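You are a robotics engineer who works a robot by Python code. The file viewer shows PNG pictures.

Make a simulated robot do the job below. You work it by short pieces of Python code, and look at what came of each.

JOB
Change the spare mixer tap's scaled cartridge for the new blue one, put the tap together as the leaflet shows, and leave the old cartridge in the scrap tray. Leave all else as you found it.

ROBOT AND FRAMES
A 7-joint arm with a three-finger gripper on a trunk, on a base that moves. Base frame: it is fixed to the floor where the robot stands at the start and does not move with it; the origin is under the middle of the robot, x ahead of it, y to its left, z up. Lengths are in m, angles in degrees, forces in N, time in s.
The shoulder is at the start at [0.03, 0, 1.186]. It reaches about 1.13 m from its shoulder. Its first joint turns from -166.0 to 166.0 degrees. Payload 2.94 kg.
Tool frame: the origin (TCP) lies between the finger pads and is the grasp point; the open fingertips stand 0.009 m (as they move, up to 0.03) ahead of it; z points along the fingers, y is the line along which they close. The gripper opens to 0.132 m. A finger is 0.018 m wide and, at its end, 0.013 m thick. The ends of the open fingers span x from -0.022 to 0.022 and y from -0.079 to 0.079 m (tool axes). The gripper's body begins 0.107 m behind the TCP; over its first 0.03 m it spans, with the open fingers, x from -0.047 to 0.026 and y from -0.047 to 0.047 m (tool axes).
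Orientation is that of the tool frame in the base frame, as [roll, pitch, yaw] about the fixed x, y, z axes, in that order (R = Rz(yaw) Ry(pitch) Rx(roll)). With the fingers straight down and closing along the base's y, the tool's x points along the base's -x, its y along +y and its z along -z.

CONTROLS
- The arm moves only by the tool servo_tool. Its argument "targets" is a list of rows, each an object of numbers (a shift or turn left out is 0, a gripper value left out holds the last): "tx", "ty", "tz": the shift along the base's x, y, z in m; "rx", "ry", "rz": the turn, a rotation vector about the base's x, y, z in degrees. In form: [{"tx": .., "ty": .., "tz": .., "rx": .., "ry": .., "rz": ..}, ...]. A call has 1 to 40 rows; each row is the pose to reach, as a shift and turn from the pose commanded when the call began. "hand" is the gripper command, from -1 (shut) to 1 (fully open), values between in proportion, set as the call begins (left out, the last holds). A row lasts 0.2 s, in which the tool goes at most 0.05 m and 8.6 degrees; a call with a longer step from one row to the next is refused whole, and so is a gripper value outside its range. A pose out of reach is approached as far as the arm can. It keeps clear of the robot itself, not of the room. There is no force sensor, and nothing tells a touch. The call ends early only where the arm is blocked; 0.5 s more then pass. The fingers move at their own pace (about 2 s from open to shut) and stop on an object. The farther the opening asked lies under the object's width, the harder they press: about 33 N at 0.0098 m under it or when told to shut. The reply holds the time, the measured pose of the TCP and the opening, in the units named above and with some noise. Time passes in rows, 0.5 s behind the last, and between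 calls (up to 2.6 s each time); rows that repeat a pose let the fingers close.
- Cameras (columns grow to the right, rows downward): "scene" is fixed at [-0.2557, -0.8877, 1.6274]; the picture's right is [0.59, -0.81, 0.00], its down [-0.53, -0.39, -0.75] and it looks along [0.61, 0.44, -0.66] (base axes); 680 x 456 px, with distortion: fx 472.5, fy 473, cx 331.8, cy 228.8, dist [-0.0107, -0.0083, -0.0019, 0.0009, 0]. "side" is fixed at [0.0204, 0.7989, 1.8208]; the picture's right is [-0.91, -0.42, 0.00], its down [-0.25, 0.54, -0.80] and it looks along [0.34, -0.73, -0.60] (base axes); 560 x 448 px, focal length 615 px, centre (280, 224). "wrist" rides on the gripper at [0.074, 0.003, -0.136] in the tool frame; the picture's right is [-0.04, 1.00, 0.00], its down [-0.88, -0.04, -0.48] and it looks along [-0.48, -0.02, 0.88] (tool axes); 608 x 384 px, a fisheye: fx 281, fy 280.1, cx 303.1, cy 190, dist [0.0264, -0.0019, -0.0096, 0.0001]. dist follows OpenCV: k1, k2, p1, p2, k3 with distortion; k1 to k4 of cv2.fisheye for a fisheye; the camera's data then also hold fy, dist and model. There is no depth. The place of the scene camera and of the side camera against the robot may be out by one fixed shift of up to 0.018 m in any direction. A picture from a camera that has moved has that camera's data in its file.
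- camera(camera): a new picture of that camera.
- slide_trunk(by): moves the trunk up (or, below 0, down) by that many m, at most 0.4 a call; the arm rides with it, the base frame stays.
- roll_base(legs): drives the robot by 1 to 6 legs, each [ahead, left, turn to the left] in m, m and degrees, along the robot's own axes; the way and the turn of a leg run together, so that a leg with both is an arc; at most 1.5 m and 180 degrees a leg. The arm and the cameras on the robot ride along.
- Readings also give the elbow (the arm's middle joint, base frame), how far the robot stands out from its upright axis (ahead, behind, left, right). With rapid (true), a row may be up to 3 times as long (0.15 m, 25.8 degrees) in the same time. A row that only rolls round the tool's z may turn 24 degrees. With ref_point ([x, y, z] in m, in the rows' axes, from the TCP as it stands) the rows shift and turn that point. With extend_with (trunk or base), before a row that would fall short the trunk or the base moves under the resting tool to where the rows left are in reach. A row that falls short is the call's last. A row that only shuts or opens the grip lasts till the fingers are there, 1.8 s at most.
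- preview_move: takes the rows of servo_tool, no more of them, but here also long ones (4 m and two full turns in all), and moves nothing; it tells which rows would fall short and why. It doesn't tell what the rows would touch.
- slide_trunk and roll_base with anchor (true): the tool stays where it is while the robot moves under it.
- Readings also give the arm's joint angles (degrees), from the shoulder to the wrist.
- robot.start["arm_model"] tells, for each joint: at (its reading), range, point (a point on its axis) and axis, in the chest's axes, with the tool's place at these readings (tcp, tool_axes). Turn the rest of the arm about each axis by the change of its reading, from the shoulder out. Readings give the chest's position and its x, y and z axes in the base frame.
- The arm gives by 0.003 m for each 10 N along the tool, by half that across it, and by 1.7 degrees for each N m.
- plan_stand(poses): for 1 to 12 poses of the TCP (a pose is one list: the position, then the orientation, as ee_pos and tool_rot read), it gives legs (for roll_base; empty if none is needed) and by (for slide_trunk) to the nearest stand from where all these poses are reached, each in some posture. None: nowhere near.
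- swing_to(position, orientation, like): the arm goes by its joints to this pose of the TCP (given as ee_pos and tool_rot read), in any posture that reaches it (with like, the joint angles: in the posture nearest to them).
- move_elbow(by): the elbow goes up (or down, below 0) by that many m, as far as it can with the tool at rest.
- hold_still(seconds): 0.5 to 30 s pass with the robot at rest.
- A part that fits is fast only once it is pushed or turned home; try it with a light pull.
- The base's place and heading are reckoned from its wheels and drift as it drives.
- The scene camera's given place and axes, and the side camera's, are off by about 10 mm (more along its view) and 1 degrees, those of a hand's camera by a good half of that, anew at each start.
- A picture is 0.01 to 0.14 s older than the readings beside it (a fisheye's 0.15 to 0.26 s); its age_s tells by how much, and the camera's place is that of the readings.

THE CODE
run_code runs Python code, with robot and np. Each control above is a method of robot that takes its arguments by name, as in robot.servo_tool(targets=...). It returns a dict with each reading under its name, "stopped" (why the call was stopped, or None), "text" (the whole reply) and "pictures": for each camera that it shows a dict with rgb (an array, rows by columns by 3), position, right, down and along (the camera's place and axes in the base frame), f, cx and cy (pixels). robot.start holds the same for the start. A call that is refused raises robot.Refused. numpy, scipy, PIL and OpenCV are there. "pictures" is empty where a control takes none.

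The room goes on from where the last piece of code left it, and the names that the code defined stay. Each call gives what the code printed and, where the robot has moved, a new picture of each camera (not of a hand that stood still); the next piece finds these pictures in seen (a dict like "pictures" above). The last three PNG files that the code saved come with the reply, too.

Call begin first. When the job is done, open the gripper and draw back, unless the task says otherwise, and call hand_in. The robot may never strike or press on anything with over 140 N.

Request:
begin()

```text
The code runs in /workdir/runs/start0.
t: 0.0
ee_pos: [0.2083, -0.4537, 1.2267]
tool_rot: [180.0, 0.0, -180.0]
gripper_width: 0.1319
joint angles: [68.6, -1.3, 14.7, 99.2, 0.0, 67.4, -68.6]
elbow: [0.0615, -0.0802, 1.619]
trunk travel left (down, up): [-0.25, 0.29]
robot x, y, heading: [-0.0013, -0.0004, -0.0]
stands out: [0.27, 0.27, 0.27, 0.542]
chest position: [0.0029, -0.0023, 1.1856]
chest axes: [[1.0, 0.0, -0.0016], [0.0, 1.0, 0.0018], [0.0016, -0.0018, 1.0]]
at 0 s; pictures: scene, wrist, side
```

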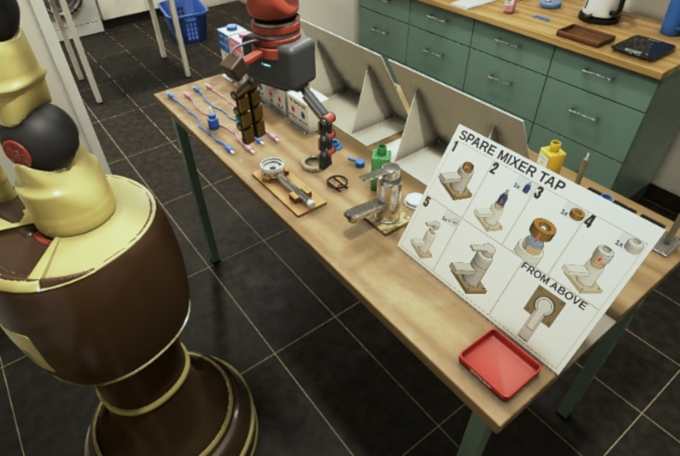

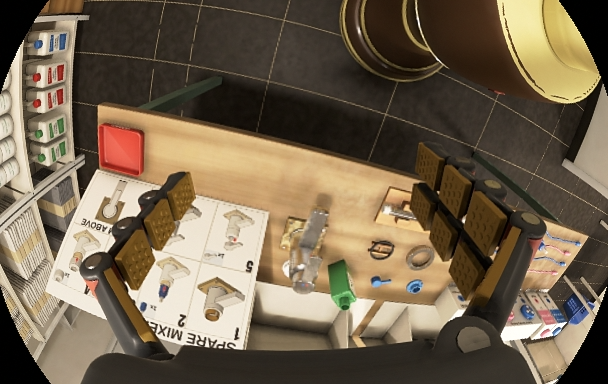

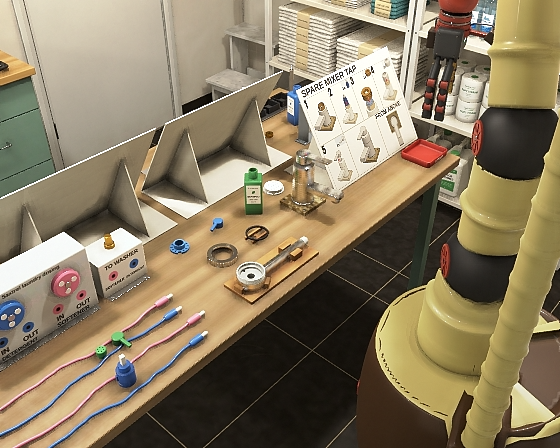

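```python
from PIL import Image
import cv2, json
print(robot.start.keys())
for k,v in robot.start.items():
    if k!='pictures': print(k, v)
for c,p in robot.start['pictures'].items():
    print(c,{k:(v if k!='rgb' else v.shape) for k,v in p.items()})
def crop(p,box,s,name):
    im=Image.fromarray(p['rgb'] if isinstance(p,dict) else p).crop(box)
    im=im.resize((int(im.width*s),int(im.height*s)),Image.BICUBIC); im.save(name)
P=robot.start['pictures']
crop(P['scene'],(390,110,680,410),4,'a.png')
crop(P['scene'],(180,90,440,260),5,'b.png')
crop(P['side'],(80,120,380,400),4,'c.png')
```

```text
dict_keys(['stopped', 'text', 't', 'ee_pos', 'tool_rot', 'gripper_width', 'joint angles', 'elbow', 'trunk travel left (down, up)', 'robot x, y, heading', 'stands out', 'chest position', 'chest axes', 'pictures', 'arm_model'])
stopped None
text t: 0.0
ee_pos: [0.2083, -0.4537, 1.2267]
tool_rot: [180.0, 0.0, -180.0]
gripper_width: 0.1319
joint angles: [68.6, -1.3, 14.7, 99.2, 0.0, 67.4, -68.6]
elbow: [0.0615, -0.0802, 1.619]
trunk travel left (down, up): [-0.25, 0.29]
robot x, y, heading: [-0.0013, -0.0004, -0.0]
stands out: [0.27, 0.27, 0.27, 0.542]
chest position: [0.0029, -0.0023, 1.1856]
chest axes: [[1.0, 0.0, -0.0016], [0.0, 1.0, 0.0018], [0.0016, -0.0018, 1.0]]
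t 0.0
ee_pos [0.2083, -0.4537, 1.2267]
tool_rot [180.0, 0.0, -180.0]
gripper_width 0.1319
joint angles [68.6, -1.3, 14.7, 99.2, 0.0, 67.4, -68.6]
elbow [0.0615, -0.0802, 1.619]
trunk travel left (down, up) [-0.25, 0.29]
robot x, y, heading [-0.0013, -0.0004, -0.0]
stands out [0.27, 0.27, 0.27, 0.542]
chest position [0.0029, -0.0023, 1.1856]
chest axes [[1.0, 0.0, -0.0016], [0.0, 1.0, 0.0018], [0.0016, -0.0018, 1.0]]
arm_model {'at': [68.64, -1.34, 14.68, 99.24, 0.01, 67.37, -68.65], 'range': [[-164.0, 164.0], [-84.0, 118.0], [-26.0, 95.0], [2.0, 147.0], [-164.0, 164.0], [-115.0, 115.0], [-172.0, 172.0]], 'point': [[0.0284, 0.0018, -0.1769], [0.0281, 0.0022, 0.0011], [0.0259, 0.0074, 0.2246], [0.059, -0.0779, 0.4328], [0.1093, -0.2064, 0.4208], [0.2038, -0.448, 0.3136], [0.204, -0.4482, 0.2436]], 'axis': [[0.0016, -0.0018, -1.0], [0.9313, 0.3642, 0.0008], [0.9313, 0.3642, 0.0008], [0.9313, 0.3642, 0.0008], [0.3369, -0.8607, -0.3818], [0.9314, 0.3641, 0.001], [0.0021, -0.0027, -1.0]], 'slides': [False, False, False, False, False, False, False], 'tcp': [0.2044, -0.4487, 0.0456], 'tool_axes': [[-1.0, 0.0, -0.0021], [0.0, 1.0, -0.0027], [0.0021, -0.0027, -1.0]]}
scene {'position': array([-0.2557, -0.8877,  1.6274]), 'right': array([ 0.5905, -0.807 ,  0.    ]), 'down': array([-0.5325, -0.3896, -0.7514]), 'along': array([ 0.6064,  0.4438, -0.6598]), 'f': 472.5, 'cx': 331.8, 'cy': 228.8, 'fy': 473.0, 'dist': array([-0.0107, -0.0083, -0.0019,  0.0009,  0.    ]), 'model': 'radial', 'age_s': 0.078, 'rgb': (456, 680, 3)}
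wrist {'position': array([ 0.1337, -0.4515,  1.3636]), 'right': array([4.230e-02, 9.991e-01, 4.000e-04]), 'down': array([ 0.8791, -0.0375,  0.4751]), 'along': array([ 0.4747, -0.0197, -0.8799]), 'f': 281.0, 'cx': 303.1, 'cy': 190.0, 'fy': 280.1, 'dist': array([ 0.0264, -0.0019, -0.0096,  0.0001]), 'model': 'fisheye', 'age_s': 0.225, 'rgb': (384, 608, 3)}
side {'position': array([0.0204, 0.7989, 1.8208]), 'right': array([-0.9067, -0.4218,  0.    ]), 'down': array([-0.2532,  0.5443, -0.7998]), 'along': array([ 0.3373, -0.7252, -0.6003]), 'f': 615.4, 'cx': 280.0, 'cy': 224.0, 'age_s': 0.078, 'rgb': (448, 560, 3)}
at 0 s; pictures: a.png, b.png, c.png
```

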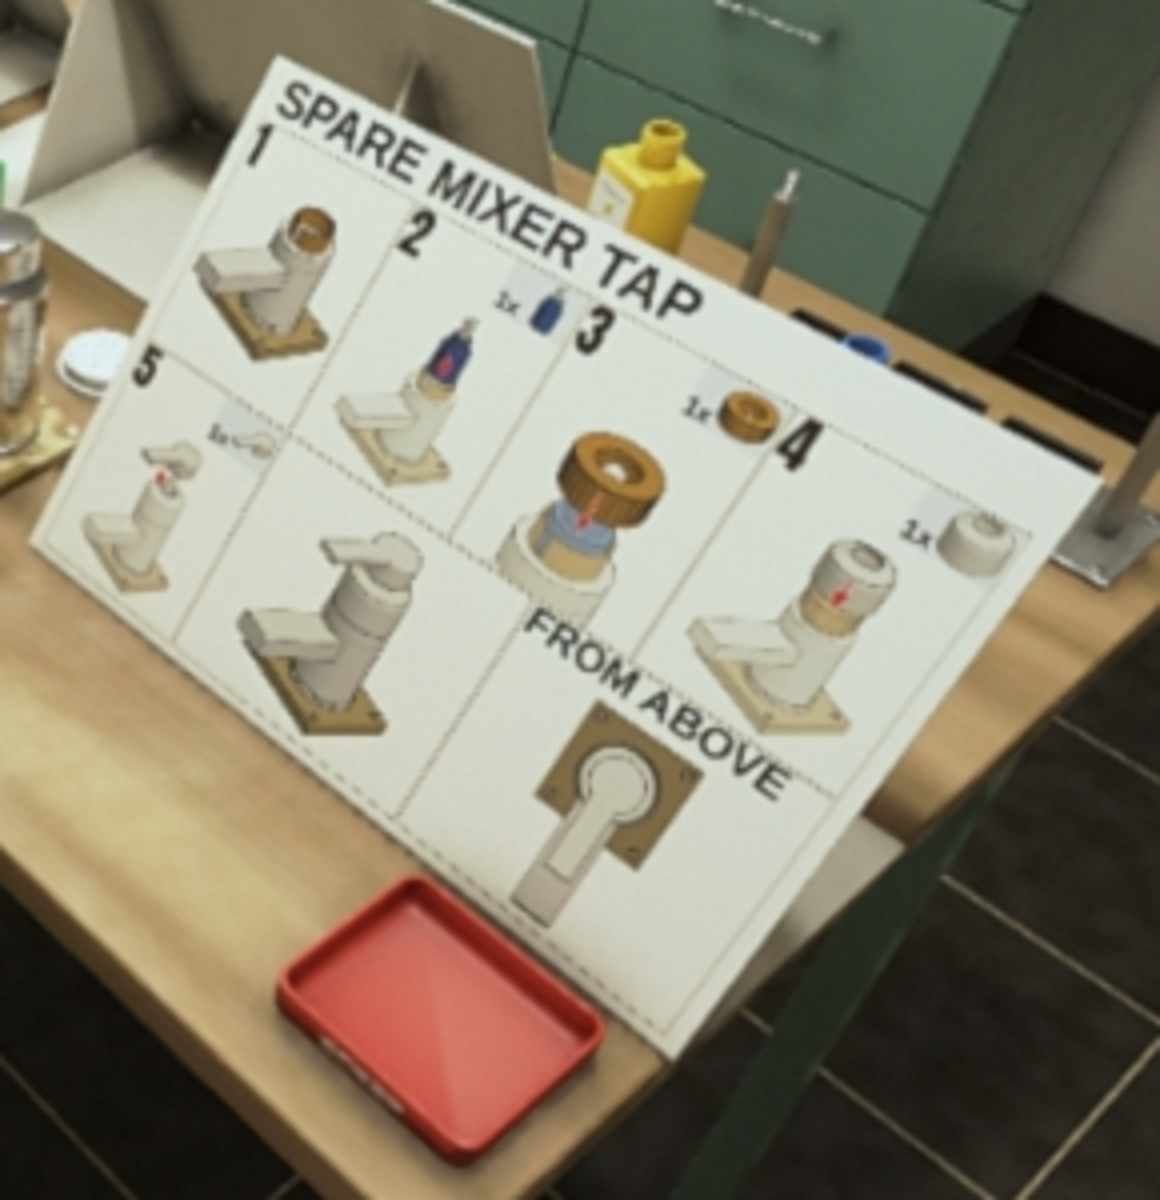

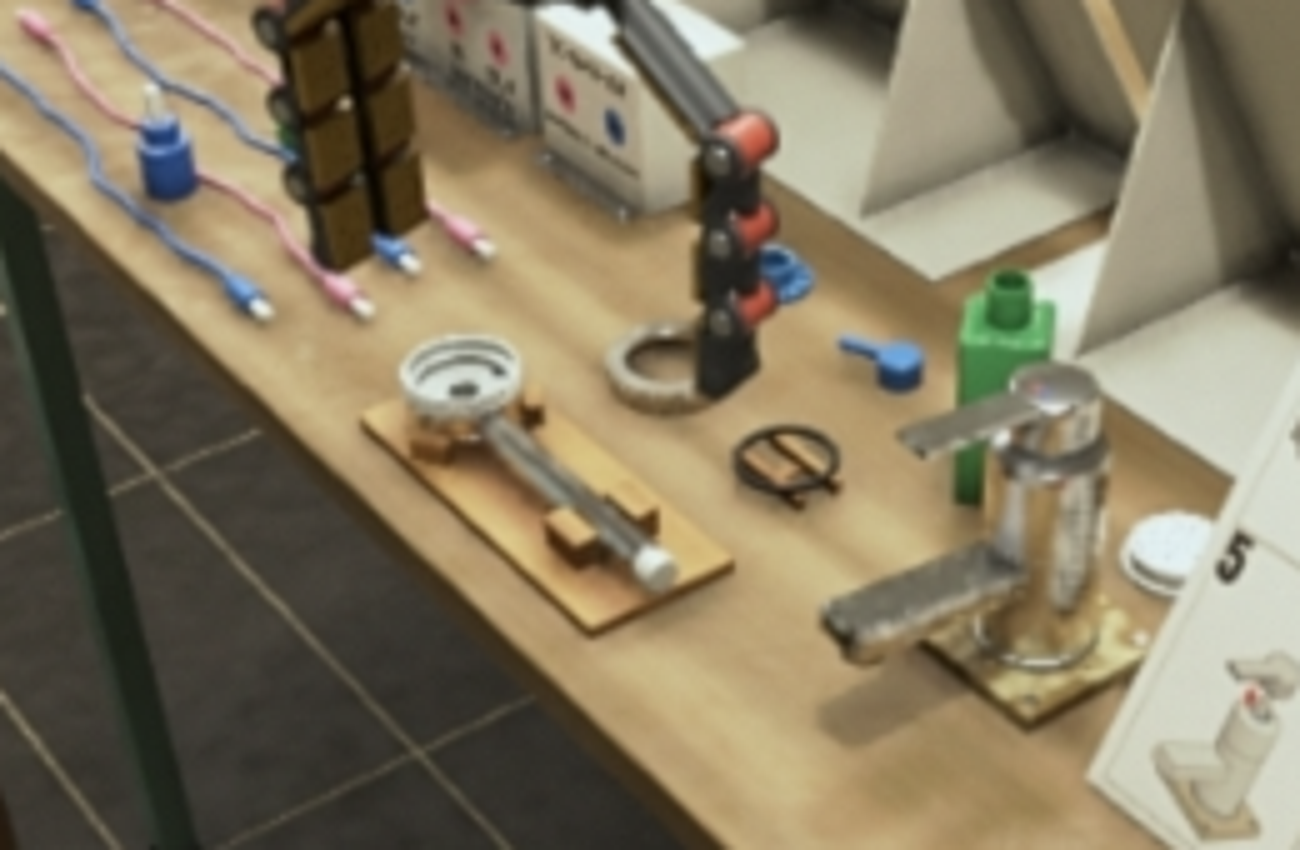

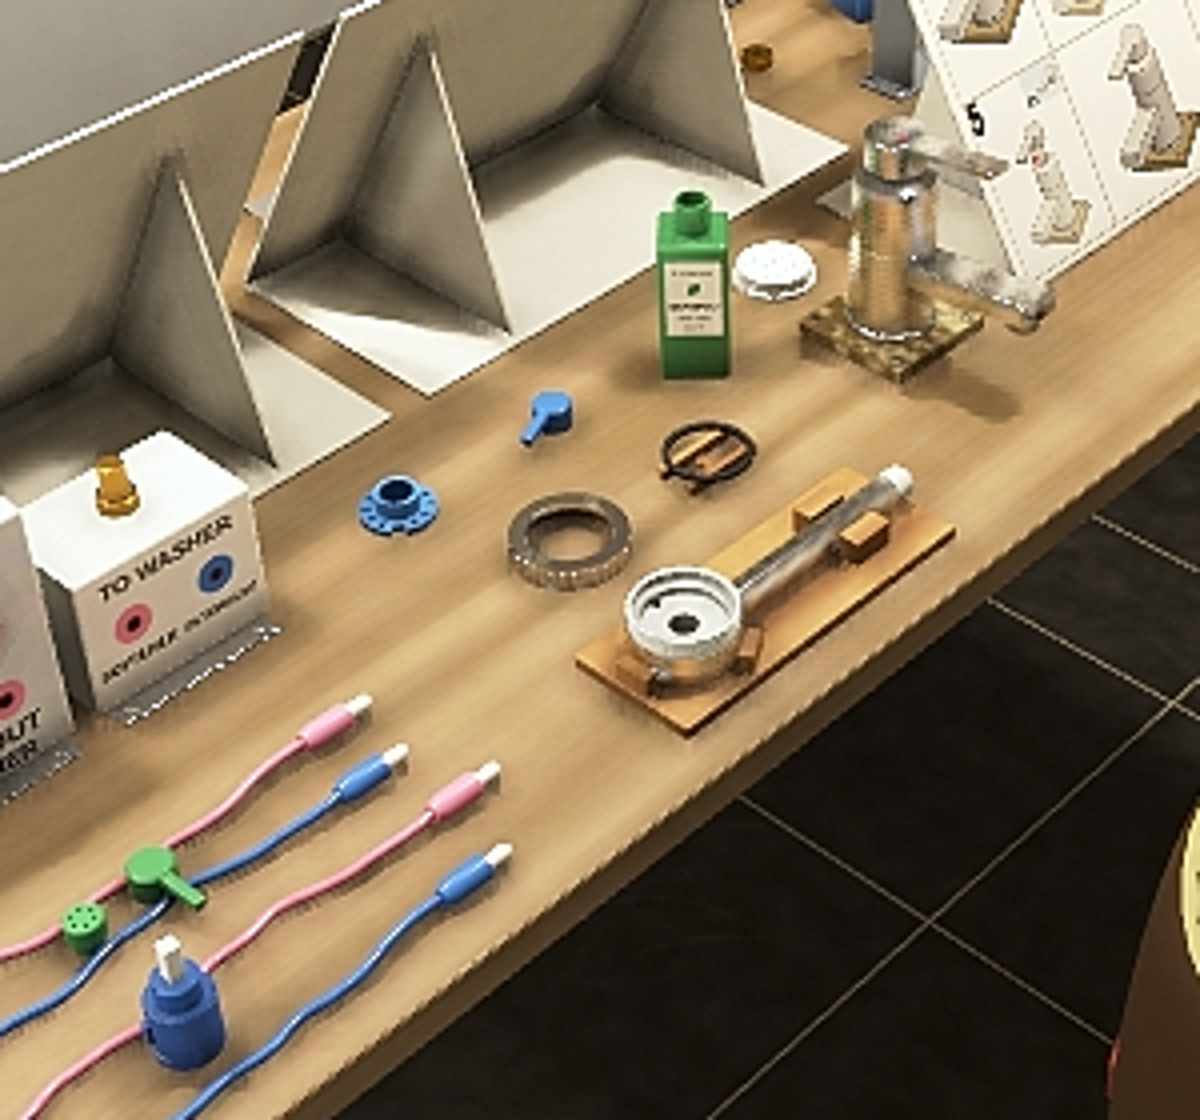

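```python
from scipy.spatial.transform import Rotation as Rot
np.set_printoptions(precision=4,suppress=True)
def camR(p): return np.stack([p['right'],p['down'],p['along']],1)
def KD(p):
    K=np.array([[p['f'],0,p['cx']],[0,p.get('fy',p['f']),p['cy']],[0,0,1.]])
    return K,np.array(p.get('dist',np.zeros(5)),float)
def ray(p,u,v):
    K,D=KD(p); pt=np.array([[[u,v]]],float)
    if p.get('model')=='fisheye': n=cv2.fisheye.undistortPoints(pt,K,D.reshape(4,1))[0,0]
    else: n=cv2.undistortPoints(pt,K,D)[0,0]
    d=camR(p)@np.array([n[0],n[1],1]); return np.array(p['position']),d/np.linalg.norm(d)
def proj(p,X):
    X=np.atleast_2d(np.array(X,float)); K,D=KD(p)
    c=(X-np.array(p['position']))@camR(p)
    if p.get('model')=='fisheye':
        r=np.hypot(c[:,0],c[:,1])+1e-12; th=np.arctan2(r,c[:,2])
        td=th*(1+D[0]*th**2+D[1]*th**4+D[2]*th**6+D[3]*th**8)
        uv=np.stack([K[0,0]*td*c[:,0]/r+K[0,2],K[1,1]*td*c[:,1]/r+K[1,2]],1)
    else: uv=cv2.projectPoints(c,np.zeros(3),np.zeros(3),K,D)[0][:,0]
    return uv if len(uv)>1 else uv[0]
def onz(p,u,v,z):
    o,d=ray(p,u,v); return o+d*(z-o[2])/d[2]
def tri(obs):
    A=np.zeros((3,3));b=np.zeros(3)
    rs=[ray(*o) for o in obs]
    for o,d in rs:
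        M=np.eye(3)-np.outer(d,d);A+=M;b+=M@o
    X=np.linalg.solve(A,b)
    return X,[round(float(np.linalg.norm(np.cross(X-o,d))),4) for o,d in rs]
S,W,D_=P['scene'],P['wrist'],P['side']
def sb(x,y): return (S,180+x/5,90+y/5)
def sc(x,y): return (D_,80+x/4,120+y/4)
print('cart top',tri([sb(153,90),sc(167,942)]))
print('cart base',tri([sb(168,180),sc(185,1045)]))
print('lever top',tri([sb(1055,385),sc(892,132),(W,303,287)]))
print('bottle top',tri([sb(1010,280),sc(692,200),(W,346,305)]))
print('spout tip',tri([sb(835,612),sc(1040,295),(W,321,212)]))
print('ring',tri([sb(668,365),sc(570,532),(W,419,257)]))
print('board corner',tri([sb(595,632),sc(955,535)]))
print('plate corner',tri([sb(920,640),sc(900,372)]))
for nm,uv in [('tray',(500,362)),('tableA',(497,432)),('tableB',(154,95)),('leafletL',(398,246)),('leafletR',(558,374))]:
    print(nm,[onz(S,*uv,z) for z in (0.72,0.76,0.8)])
```

```text
cart top (array([0.6162, 0.2225, 0.9344]), [0.002, 0.002])
cart base (array([0.6165, 0.2271, 0.8678]), [0.0043, 0.0043])
lever top (array([ 0.5406, -0.4674,  1.0181]), [0.0103, 0.0045, 0.0144])
bottle top (array([ 0.6422, -0.3803,  0.9893]), [0.0129, 0.0037, 0.0165])
spout tip (array([ 0.4195, -0.4306,  0.95  ]), [0.0091, 0.006, 0.0146])
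ring (array([ 0.6215, -0.1773,  0.8738]), [0.0099, 0.0064, 0.0162])
board corner (array([ 0.4241, -0.285 ,  0.8696]), [0.0046, 0.0046])
plate corner (array([ 0.5161, -0.4206,  0.872 ]), [0.0018, 0.0018])
tray [array([ 0.4376, -0.8403,  0.72  ]), array([ 0.407 , -0.8423,  0.76  ]), array([ 0.3765, -0.8444,  0.8   ])]
tableA [array([ 0.282 , -0.8951,  0.72  ]), array([ 0.2583, -0.8948,  0.76  ]), array([ 0.2346, -0.8945,  0.8   ])]
tableB [array([0.8288, 0.8552, 0.72  ]), array([0.781 , 0.7783, 0.76  ]), array([0.7332, 0.7015, 0.8   ])]
leafletL [array([ 0.6287, -0.4697,  0.72  ]), array([ 0.5897, -0.4881,  0.76  ]), array([ 0.5507, -0.5065,  0.8   ])]
leafletR [array([ 0.4825, -0.9533,  0.72  ]), array([ 0.45  , -0.9504,  0.76  ]), array([ 0.4174, -0.9475,  0.8   ])]
at 0 s; pictures: none, as the robot has not moved
```

```python
class St: pass
G=St(); G.last=robot.start; G.p=np.array(robot.start['ee_pos']); G.R=Rot.from_euler('xyz',robot.start['tool_rot'],degrees=True)
G.views={}
def meas(r=None):
    r=r or G.last
    return np.array(r['ee_pos']),Rot.from_euler('xyz',r['tool_rot'],degrees=True)
def sync():
    G.p,G.R=meas()
def RD(yaw=0,tilt=0):
    # fingers down; yaw = heading in which the camera looks; tilt>0 leans the fingers forward (away from camera side)
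    return Rot.from_euler('z',yaw,degrees=True)*Rot.from_euler('y',-tilt,degrees=True)*Rot.from_euler('xyz',[180,0,180],degrees=True)
def show(r=None):
    r=r or G.last
    p,R=meas(r)
    e=(R*G.R.inv()).as_rotvec(degrees=True)
    print('t',r['t'],'pos',p,'err mm',np.round((p-G.p)*1000,1),'rot err',np.round(e,1),'w',r['gripper_width'],'J',r['joint angles'],'stop',r['stopped'])
def rows_to(p,R,v=0.04,w=8.0,p0=None,R0=None):
    p0=G.p if p0 is None else p0; R0=G.R if R0 is None else R0
    d=np.array(p)-p0; rv=(R*R0.inv()).as_rotvec(degrees=True)
    n=int(max(1,np.ceil(np.linalg.norm(d)/v),np.ceil(np.linalg.norm(rv)/w)))
    return [(p0+d*(i+1)/n,Rot.from_rotvec(rv*(i+1)/n,degrees=True)*R0) for i in range(n)]
def mkrows(poses):
    out=[]
    for p,R in poses:
        d=p-G.p; rv=(R*G.R.inv()).as_rotvec(degrees=True)
        out.append(dict(tx=float(d[0]),ty=float(d[1]),tz=float(d[2]),rx=float(rv[0]),ry=float(rv[1]),rz=float(rv[2])))
    return out
def run(poses,hand=None,quiet=False,**kw):
    while poses:
        ch,poses=poses[:40],poses[40:]
        a=dict(targets=mkrows(ch),**kw)
        if hand is not None: a['hand']=float(hand)
        r=robot.servo_tool(**a); G.last=r
        G.p,G.R=np.array(ch[-1][0]),ch[-1][1]
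        if r['stopped']:
            show(); print(r['text']); sync(); return r
    if not quiet: show()
    return r
def go(p=None,R=None,v=0.04,w=8.0,hand=None,hold=0,quiet=False,**kw):
    p=G.p if p is None else np.array(p,float); R=G.R if R is None else R
    ps=rows_to(p,R,v,w); ps+= [ps[-1]]*hold
    return run(ps,hand,quiet,**kw)
def rel(dx=0,dy=0,dz=0,**kw): return go(G.p+np.array([dx,dy,dz]),**kw)
def hw(w): return float(np.clip(2*w/0.132-1,-1,1))
def grip(w,n=2,quiet=False): return run([(G.p,G.R)]*n,hand=hw(w),quiet=quiet)
def prev(p,R):
    r=robot.preview_move(targets=mkrows(rows_to(p,R,0.2,30))); print(r['text'])
def snap(name=None,cam='wrist'):
    r=robot.camera(camera=cam); p=r['pictures'][cam]
    if name: G.views[name]=p
    return p
G.R=RD(0); 
prev([0.25,-0.66,1.17],RD(-16,20))
r=go([0.25,-0.66,1.17],RD(-16,20),hold=2)
print(r['text'])
p=snap('leaf1'); crop(p,(100,40,520,340),3,'a.png')
```

```text
every row is in reach
t 2.6 pos [ 0.2496 -0.6591  1.1733] err mm [-0.4  0.9  3.3] rot err [-0.2  0.3 -0. ] w 0.1319 J [78.3, 21.1, 14.4, 77.5, 20.5, 58.8, -71.9] stop None
t: 2.6
ee_pos: [0.2496, -0.6591, 1.1733]
tool_rot: [-179.7, 19.8, 164.1]
gripper_width: 0.1319
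joint angles: [78.3, 21.1, 14.4, 77.5, 20.5, 58.8, -71.9]
elbow: [0.0817, -0.2373, 1.5515]
joints allow a turn about the tool's z of: [240.0, -100.0]
trunk travel left (down, up): [-0.25, 0.29]
robot x, y, heading: [-0.0013, -0.0004, -0.0]
stands out: [0.293, 0.27, 0.27, 0.74]
chest position: [0.0013, -0.0042, 1.185]
chest axes: [[1.0, 0.0, -0.0016], [0.0, 1.0, 0.0036], [0.0016, -0.0036, 1.0]]
at 3 s; pictures: scene, wrist, side, a.png
```

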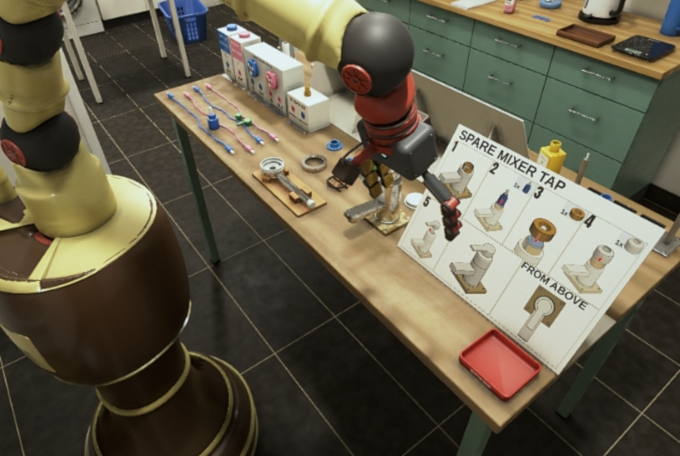

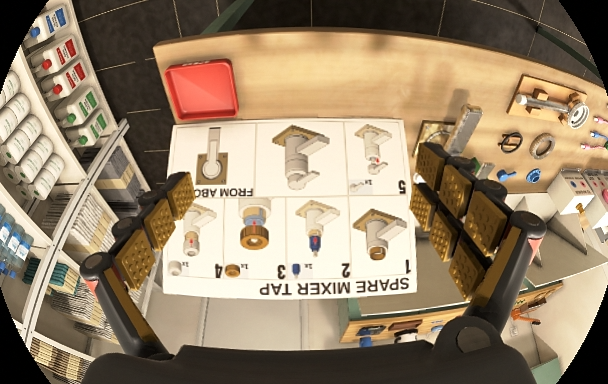

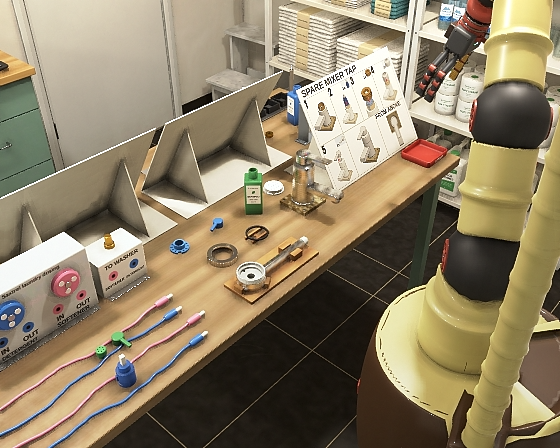

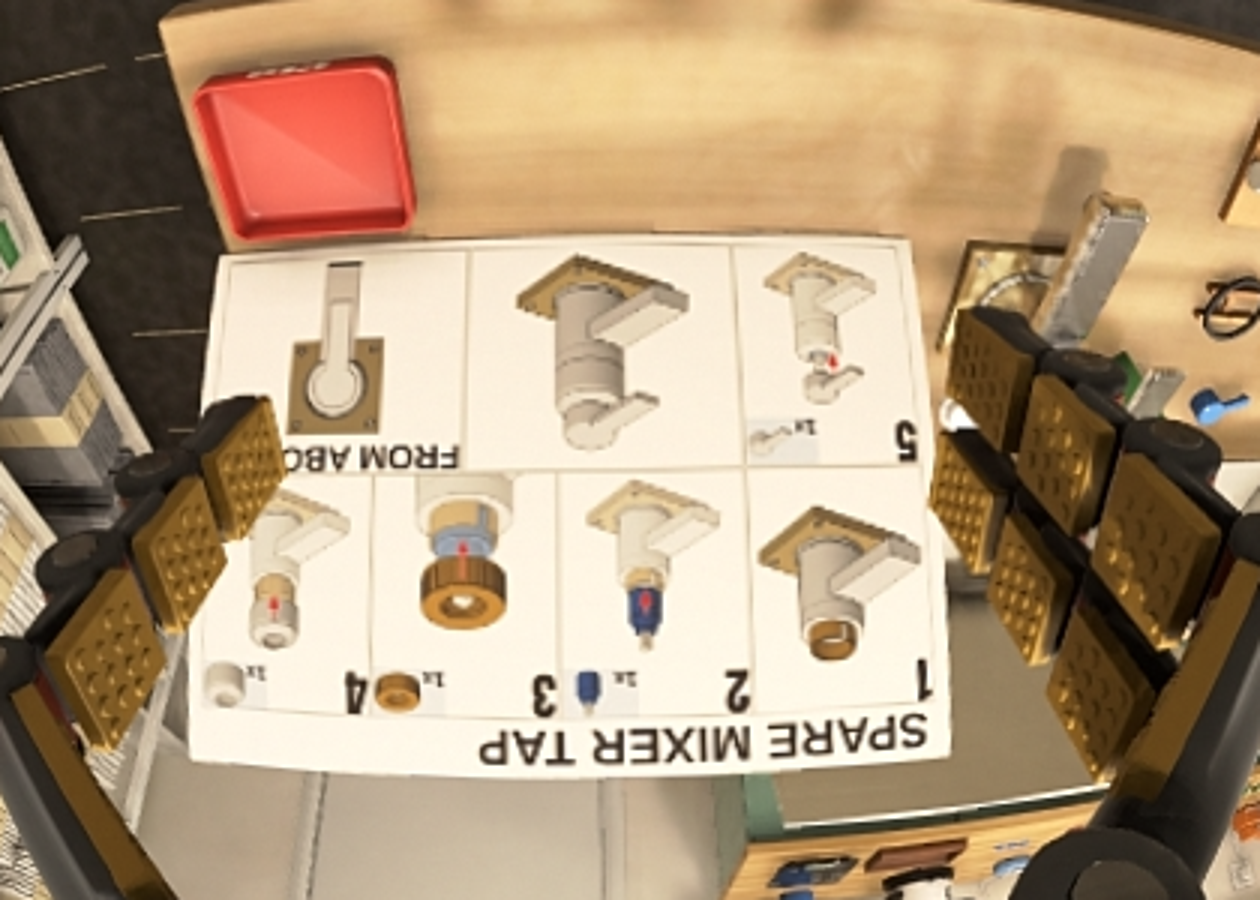

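```python
L=G.views['leaf1']
def wl(x,y): return (L,100+x/3,40+y/3)
def sa(x,y): return (S,390+x/4,110+y/4)
TL,e=tri([wl(948,757),sa(277,55),(D_,296,80)]);print(TL,e)
TR,e=tri([wl(190,760),sa(1102,480),(D_,388,47)]);print(TR,e)
BL,e=tri([wl(908,240),sa(30,542),(D_,336,192)]);print(BL,e)
BR,e=tri([wl(219,255),sa(672,1058)]);print(BR,e)
print(tri([wl(908,240),(W,269,211)]),tri([wl(219,255),(W,96,169)]))
n=np.cross(BR-BL,TL-BL);n/=np.linalg.norm(n);print(n)
def rect(p,C,ex,ey,sx,sy,ppm,name=None):
    xs=np.arange(-sx/2,sx/2,1/ppm);ys=np.arange(-sy/2,sy/2,1/ppm)
    X,Y=np.meshgrid(xs,ys); pts=np.array(C)+X.reshape(-1,1)*np.array(ex)+Y.reshape(-1,1)*np.array(ey)
    uv=proj(p,pts).reshape(len(ys),len(xs),2).astype(np.float32)
    im=cv2.remap(p['rgb'],uv[...,0],uv[...,1],cv2.INTER_CUBIC)
    if name: Image.fromarray(im).save(name)
    return im
```

```text
[ 0.6132 -0.5824  1.1406] [0.0199, 0.0029, 0.0186]
[ 0.4884 -0.9864  1.1306] [0.013, 0.0133, 0.0015]
[ 0.4674 -0.538   0.8737] [0.0158, 0.0094, 0.0065]
[ 0.3342 -0.9359  0.879 ] [0.0149, 0.0149]
(array([ 0.4463, -0.5359,  0.8738]), [0.0015, 0.0015]) (array([ 0.3141, -0.9131,  0.8939]), [0.0012, 0.0012])
[-0.8216  0.2816  0.4956]
at 3 s; pictures: none, as the robot has not moved
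```

```python
BL=np.array([0.4463,-0.5359,0.8738]); ex=np.array([-0.1322,-0.39,0.]);ex/=np.linalg.norm(ex)
n=np.array([-0.8216,0.2816,0.4956]); ey=np.cross(ex,n); 
if ey[2]>0: ey=-ey
C1=np.array([0.512,-0.665,1.048])+ex*0.02
go(C1+n*0.075,RD(-19,31),hold=3)
p=snap('leaf2')
crop(p['rgb'][::-1,::-1],(100,50,500,340),3.5,'a.png')
C2=C1+ey*0.11+ex*0.03
go(C2+n*0.075,RD(-19,31),hold=3)
p=snap('leaf3')
crop(p['rgb'][::-1,::-1],(60,50,540,340),3,'b.png')
```

```text
t 4.7 pos [ 0.4436 -0.6635  1.0874] err mm [-0.4 -0.7  2.2] rot err [ 0.3  0.  -0. ] w 0.1319 J [65.6, 28.6, 19.2, 73.7, 34.6, 41.4, -69.4] stop None
t 5.9 pos [ 0.3796 -0.6733  0.9946] err mm [-3.1  0.4  5. ] rot err [ 0.2  0.  -0.1] w 0.1319 J [70.8, 30.5, 25.7, 75.1, 43.3, 36.4, -84.5] stop None
at 6 s; pictures: scene, wrist, side, a.png, b.png
```

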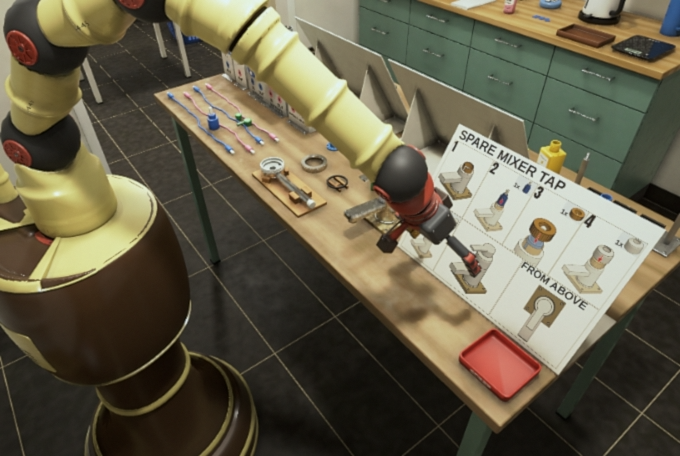

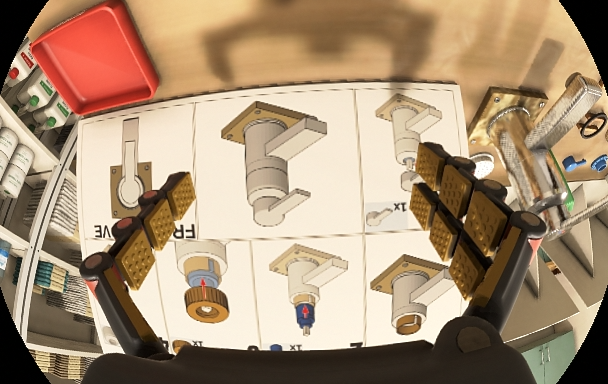

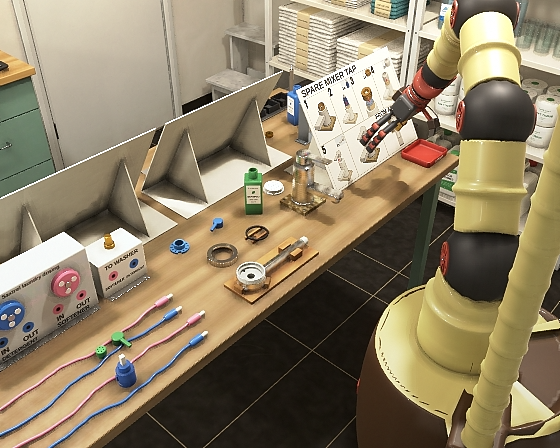

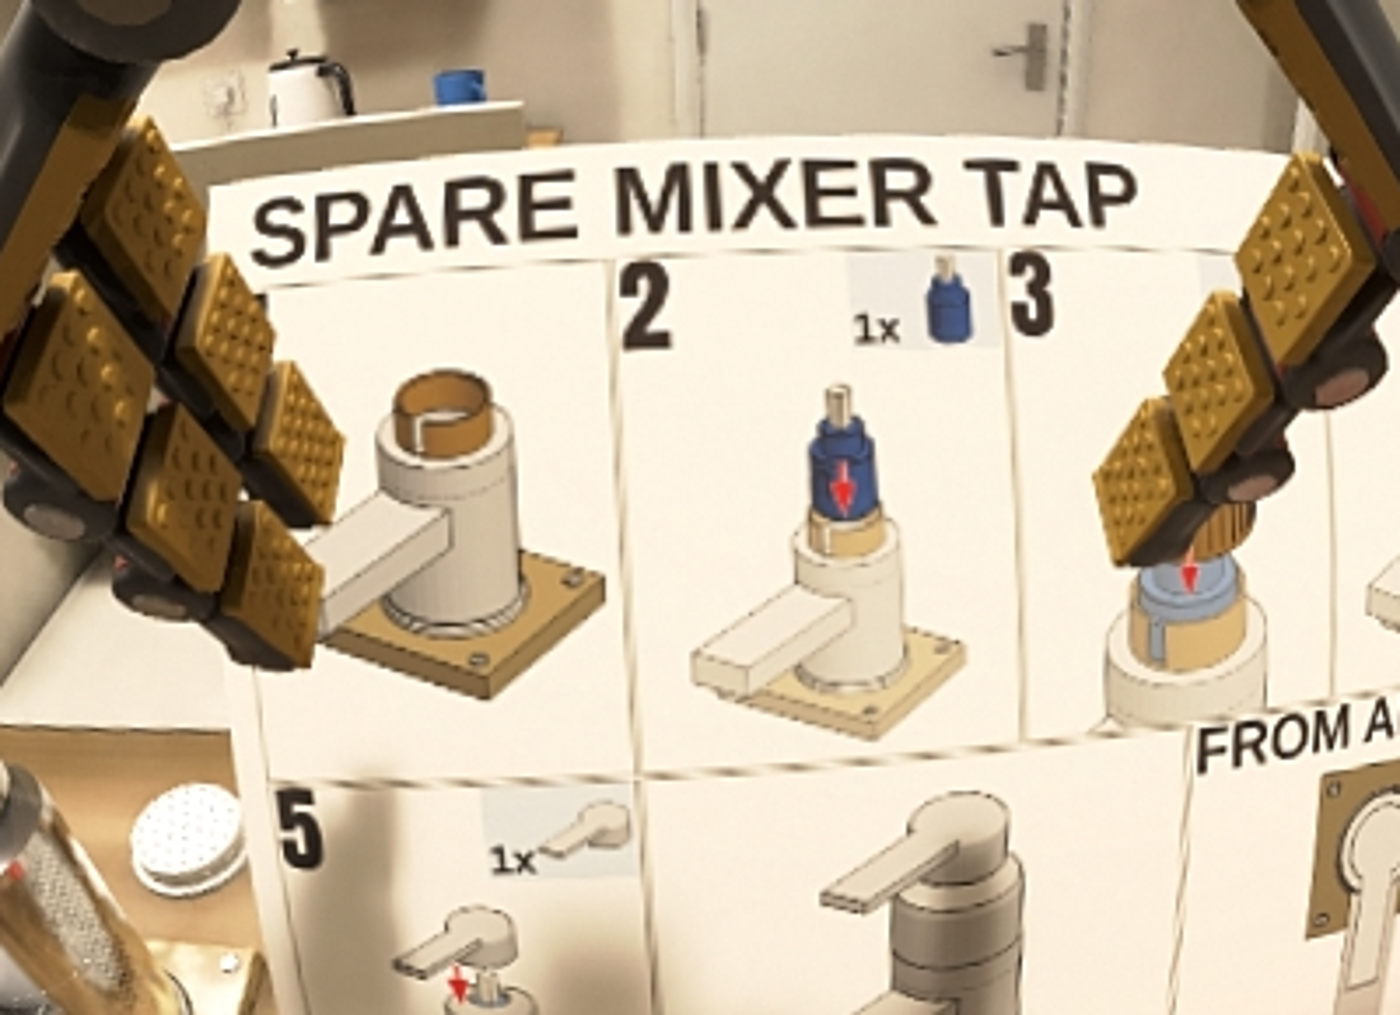

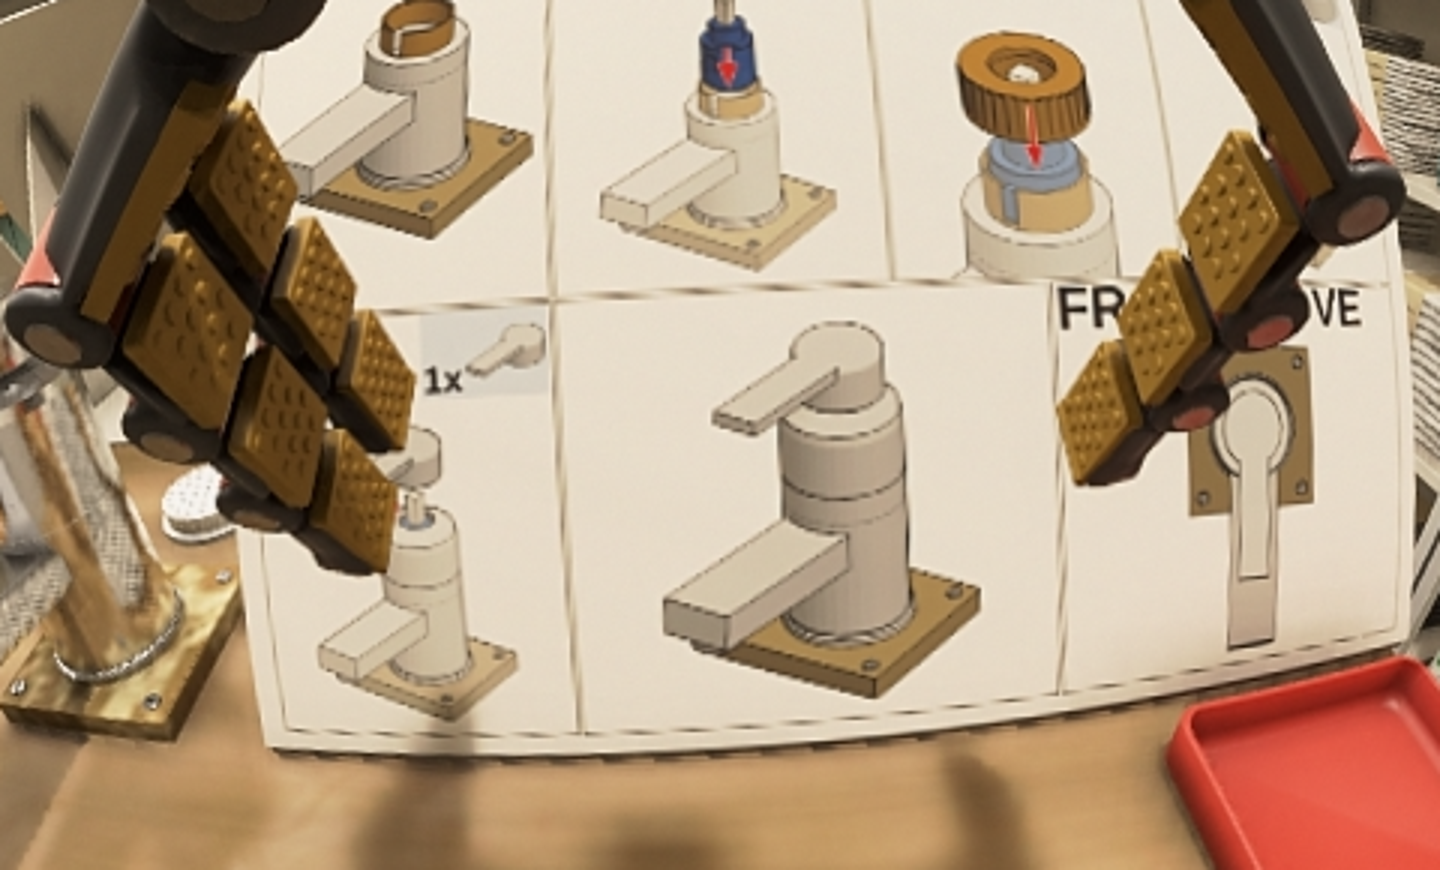

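```python
go([0.36,-0.62,1.12],RD(-16,15),quiet=True)
go([0.52,-0.45,1.12],RD(-16,0),hold=3)
for i in range(4):
    r=robot.hold_still(seconds=0.5);G.last=r;show()
def snap(name=None,cam='wrist'):
    r=robot.camera(camera=cam); p=r['pictures'][cam]
    if 'ee_pos' in r: G.last=r
    p['ee'],p['R']=meas(); p['w']=G.last['gripper_width']; p['cp']=G.p.copy(); p['cR']=G.R
    if name: G.views[name]=p
    return p
p=snap('t0'); print(G.last['text'])
print(p['R'].inv().apply(p['position']-p['ee']), p['R'].inv().as_matrix()@camR(p))
crop(p['rgb'][::-1,::-1],(150,60,460,330),4,'a.png')
```

```text
t 10.7 pos [ 0.5187 -0.4464  1.1227] err mm [-1.3  3.6  2.7] rot err [ 0.1  0.2 -0.1] w 0.1319 J [42.6, 24.5, 14.8, 76.2, 0.0, 64.3, -26.5] stop None
t 11.2 pos [ 0.5186 -0.4462  1.1228] err mm [-1.4  3.8  2.8] rot err [ 0.1  0.2 -0.1] w 0.1319 J [42.6, 24.5, 14.8, 76.3, 0.0, 64.3, -26.5] stop None
t 11.7 pos [ 0.5186 -0.4463  1.1228] err mm [-1.4  3.7  2.8] rot err [ 0.1  0.2 -0.1] w 0.1319 J [42.6, 24.5, 14.8, 76.3, 0.0, 64.3, -26.5] stop None
t 12.2 pos [ 0.5186 -0.4463  1.1228] err mm [-1.4  3.7  2.8] rot err [ 0.1  0.2 -0.1] w 0.1319 J [42.6, 24.5, 14.8, 76.3, 0.0, 64.3, -26.5] stop None
t 12.7 pos [ 0.5186 -0.4463  1.1228] err mm [-1.4  3.7  2.8] rot err [ 0.1  0.2 -0.1] w 0.1319 J [42.6, 24.5, 14.8, 76.3, 0.0, 64.3, -26.5] stop None
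t: 12.7
ee_pos: [0.5186, -0.4463, 1.1228]
tool_rot: [180.0, -0.2, 163.9]
gripper_width: 0.1319
joint angles: [42.6, 24.5, 14.8, 76.3, 0.0, 64.3, -26.5]
elbow: [0.2259, -0.1797, 1.536]
trunk travel left (down, up): [-0.25, 0.29]
robot x, y, heading: [-0.0013, -0.0004, -0.0]
stands out: [0.582, 0.27, 0.27, 0.535]
chest position: [0.0042, -0.0027, 1.1844]
chest axes: [[1.0, 0.0, -0.0042], [0.0, 1.0, 0.0024], [0.0042, -0.0024, 1.0]]
[ 0.0738 -0.0003 -0.1357] [[-0.0433 -0.8789 -0.4751]
 [ 0.9991 -0.0382 -0.0205]
 [-0.0001 -0.4755  0.8796]]
at 13 s; pictures: scene, wrist, side, a.png
```

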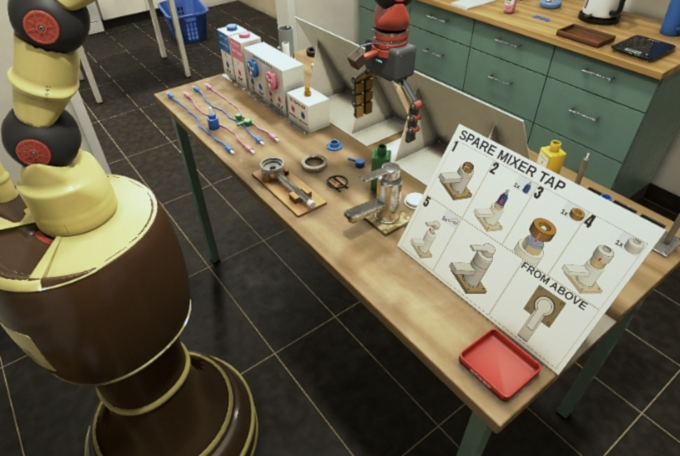

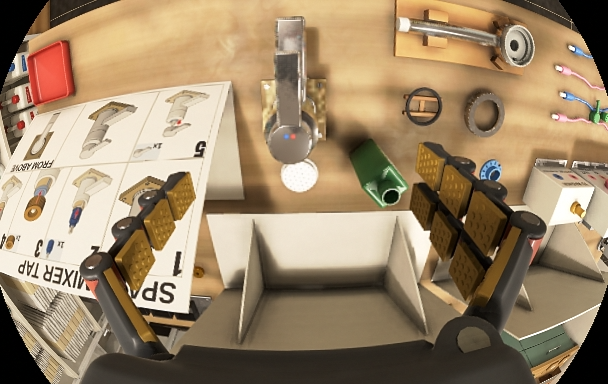

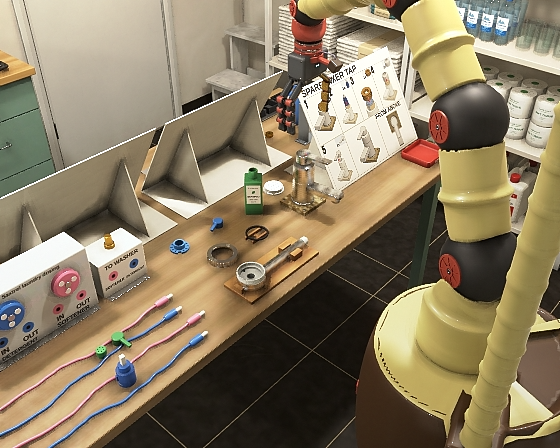

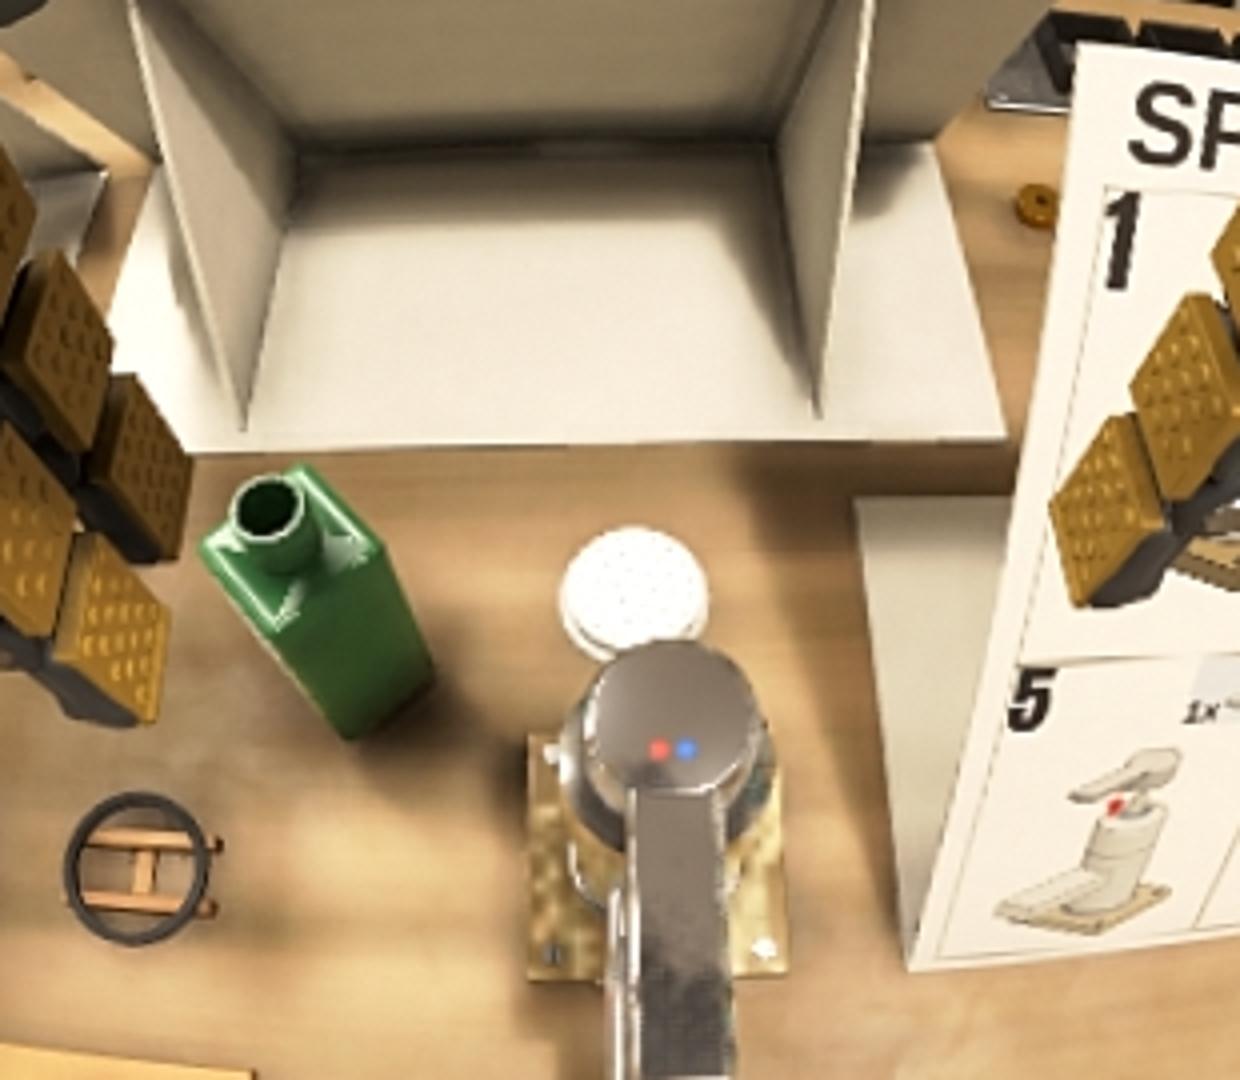

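```python
def chk(p):
    print('cam in meas tool',np.round(1000*p['R'].inv().apply(p['position']-p['ee']),1),'in cmd tool',np.round(1000*p['cR'].inv().apply(p['position']-p['cp']),1),
      'rot vs meas',np.round(Rot.from_matrix(p['R'].inv().as_matrix()@camR(p)).as_rotvec(degrees=True),2),'rot vs cmd',np.round(Rot.from_matrix(p['cR'].inv().as_matrix()@camR(p)).as_rotvec(degrees=True),2))
chk(G.views['t0'])
poses={'t1':([0.54,-0.44,1.10],RD(-16,-15)),'t2':([0.53,-0.44,1.10],RD(-60,0)),'t3':([0.53,-0.43,1.09],RD(-106,0)),'t4':([0.53,-0.42,1.08],RD(-106,15)),'t5':([0.50,-0.42,1.13],RD(30,0)),'t6':([0.50,-0.43,1.13],RD(74,0)),'t7':([0.47,-0.43,1.08],RD(-16,20))}
for k,(pp,RR) in poses.items():
    go(pp,RR,hold=4); chk(snap(k))
def sheet(names,name,box=None,s=1,cols=2,flip=True):
    ims=[]
    for k in names:
        a=(G.views[k] if isinstance(k,str) else k)['rgb']
        im=Image.fromarray(a[::-1,::-1] if flip else a)
        if box: im=im.crop(box)
        ims.append(im.resize((int(im.width*s),int(im.height*s)),Image.BICUBIC))
    w,h=ims[0].size; rows=(len(ims)+cols-1)//cols
    out=Image.new('RGB',(w*cols,h*rows))
    for i,im in enumerate(ims): out.paste(im,((i%cols)*w,(i//cols)*h))
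    out.save(name)
sheet(['t0','t1','t2','t3'],'a.png',s=1.3);sheet(['t4','t5','t6','t7'],'b.png',s=1.3)
```

```text
cam in meas tool [  73.8   -0.3 -135.7] in cmd tool [  75.6    3.  -138.8] rot vs meas [-21.9  -22.87  90.41] rot vs cmd [-21.73 -22.74  90.53]
t 14.1 pos [ 0.54   -0.4387  1.1023] err mm [0.  1.3 2.3] rot err [ 0.   0.1 -0. ] w 0.1319 J [38.6, 37.6, 10.6, 63.8, -5.7, 81.9, -21.0] stop None
cam in meas tool [  73.5    2.3 -135.2] in cmd tool [  74.2    3.6 -137.5] rot vs meas [-21.92 -22.75  90.51] rot vs cmd [-21.84 -22.67  90.53]
t 16.1 pos [ 0.5296 -0.4372  1.1037] err mm [-0.4  2.8  3.7] rot err [ 0.2  0.  -0.1] w 0.1319 J [41.5, 25.0, 16.2, 76.4, 0.3, 62.3, 18.5] stop None
cam in meas tool [  72.8    0.2 -134.9] in cmd tool [  75.     1.1 -138.9] rot vs meas [-21.91 -22.87  90.42] rot vs cmd [-21.82 -22.66  90.57]
t 18.2 pos [ 0.5296 -0.4273  1.093 ] err mm [-0.4  2.7  3. ] rot err [0.1 0.1 0. ] w 0.1319 J [40.8, 24.1, 17.3, 77.7, 0.1, 60.7, 65.2] stop None
cam in meas tool [  72.3    2.  -135.8] in cmd tool [  74.6    1.1 -138.9] rot vs meas [-21.78 -22.92  90.52] rot vs cmd [-21.62 -22.92  90.5 ]
t 19.6 pos [ 0.5274 -0.4173  1.0811] err mm [-2.6  2.7  1.1] rot err [-0.1  0.1  0.3] w 0.1319 J [34.2, 19.8, 20.7, 83.2, -18.0, 52.6, 82.1] stop None
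cam in meas tool [  73.8    3.7 -137.2] in cmd tool [  75.6    0.1 -138.6] rot vs meas [-21.94 -22.84  90.43] rot vs cmd [-22.05 -22.87  90.13]
t 24.0 pos [ 0.4981 -0.4186  1.1326] err mm [-1.9  1.4  2.6] rot err [ 0.4 -0.  -0.1] w 0.1319 J [42.0, 19.5, 15.7, 82.1, 0.4, 62.8, -72.1] stop None
cam in meas tool [  74.4    1.2 -134.4] in cmd tool [  75.9    2.8 -136.7] rot vs meas [-21.85 -22.88  90.42] rot vs cmd [-22.23 -22.83  90.56]
t 26.1 pos [ 0.4988 -0.4277  1.1326] err mm [-1.2  2.3  2.6] rot err [ 0.3  0.1 -0.2] w 0.1319 J [42.6, 20.3, 15.6, 80.7, 0.2, 63.3, -116.5] stop None
cam in meas tool [  73.8    2.5 -136. ] in cmd tool [  72.6    4.  -138.2] rot vs meas [-21.71 -22.91  90.37] rot vs cmd [-22.08 -23.03  90.57]
t 29.4 pos [ 0.4695 -0.43    1.0835] err mm [-0.5  0.   3.5] rot err [ 0.2 -0.1  0.2] w 0.1319 J [49.3, 8.9, 23.9, 98.2, 20.4, 33.6, -49.0] stop None
cam in meas tool [  75.2    4.1 -136.4] in cmd tool [  74.7    3.3 -139.8] rot vs meas [-21.85 -22.88  90.52] rot vs cmd [-22.13 -22.75  90.47]
at 29 s; pictures: scene, wrist, side, a.png, b.png
```

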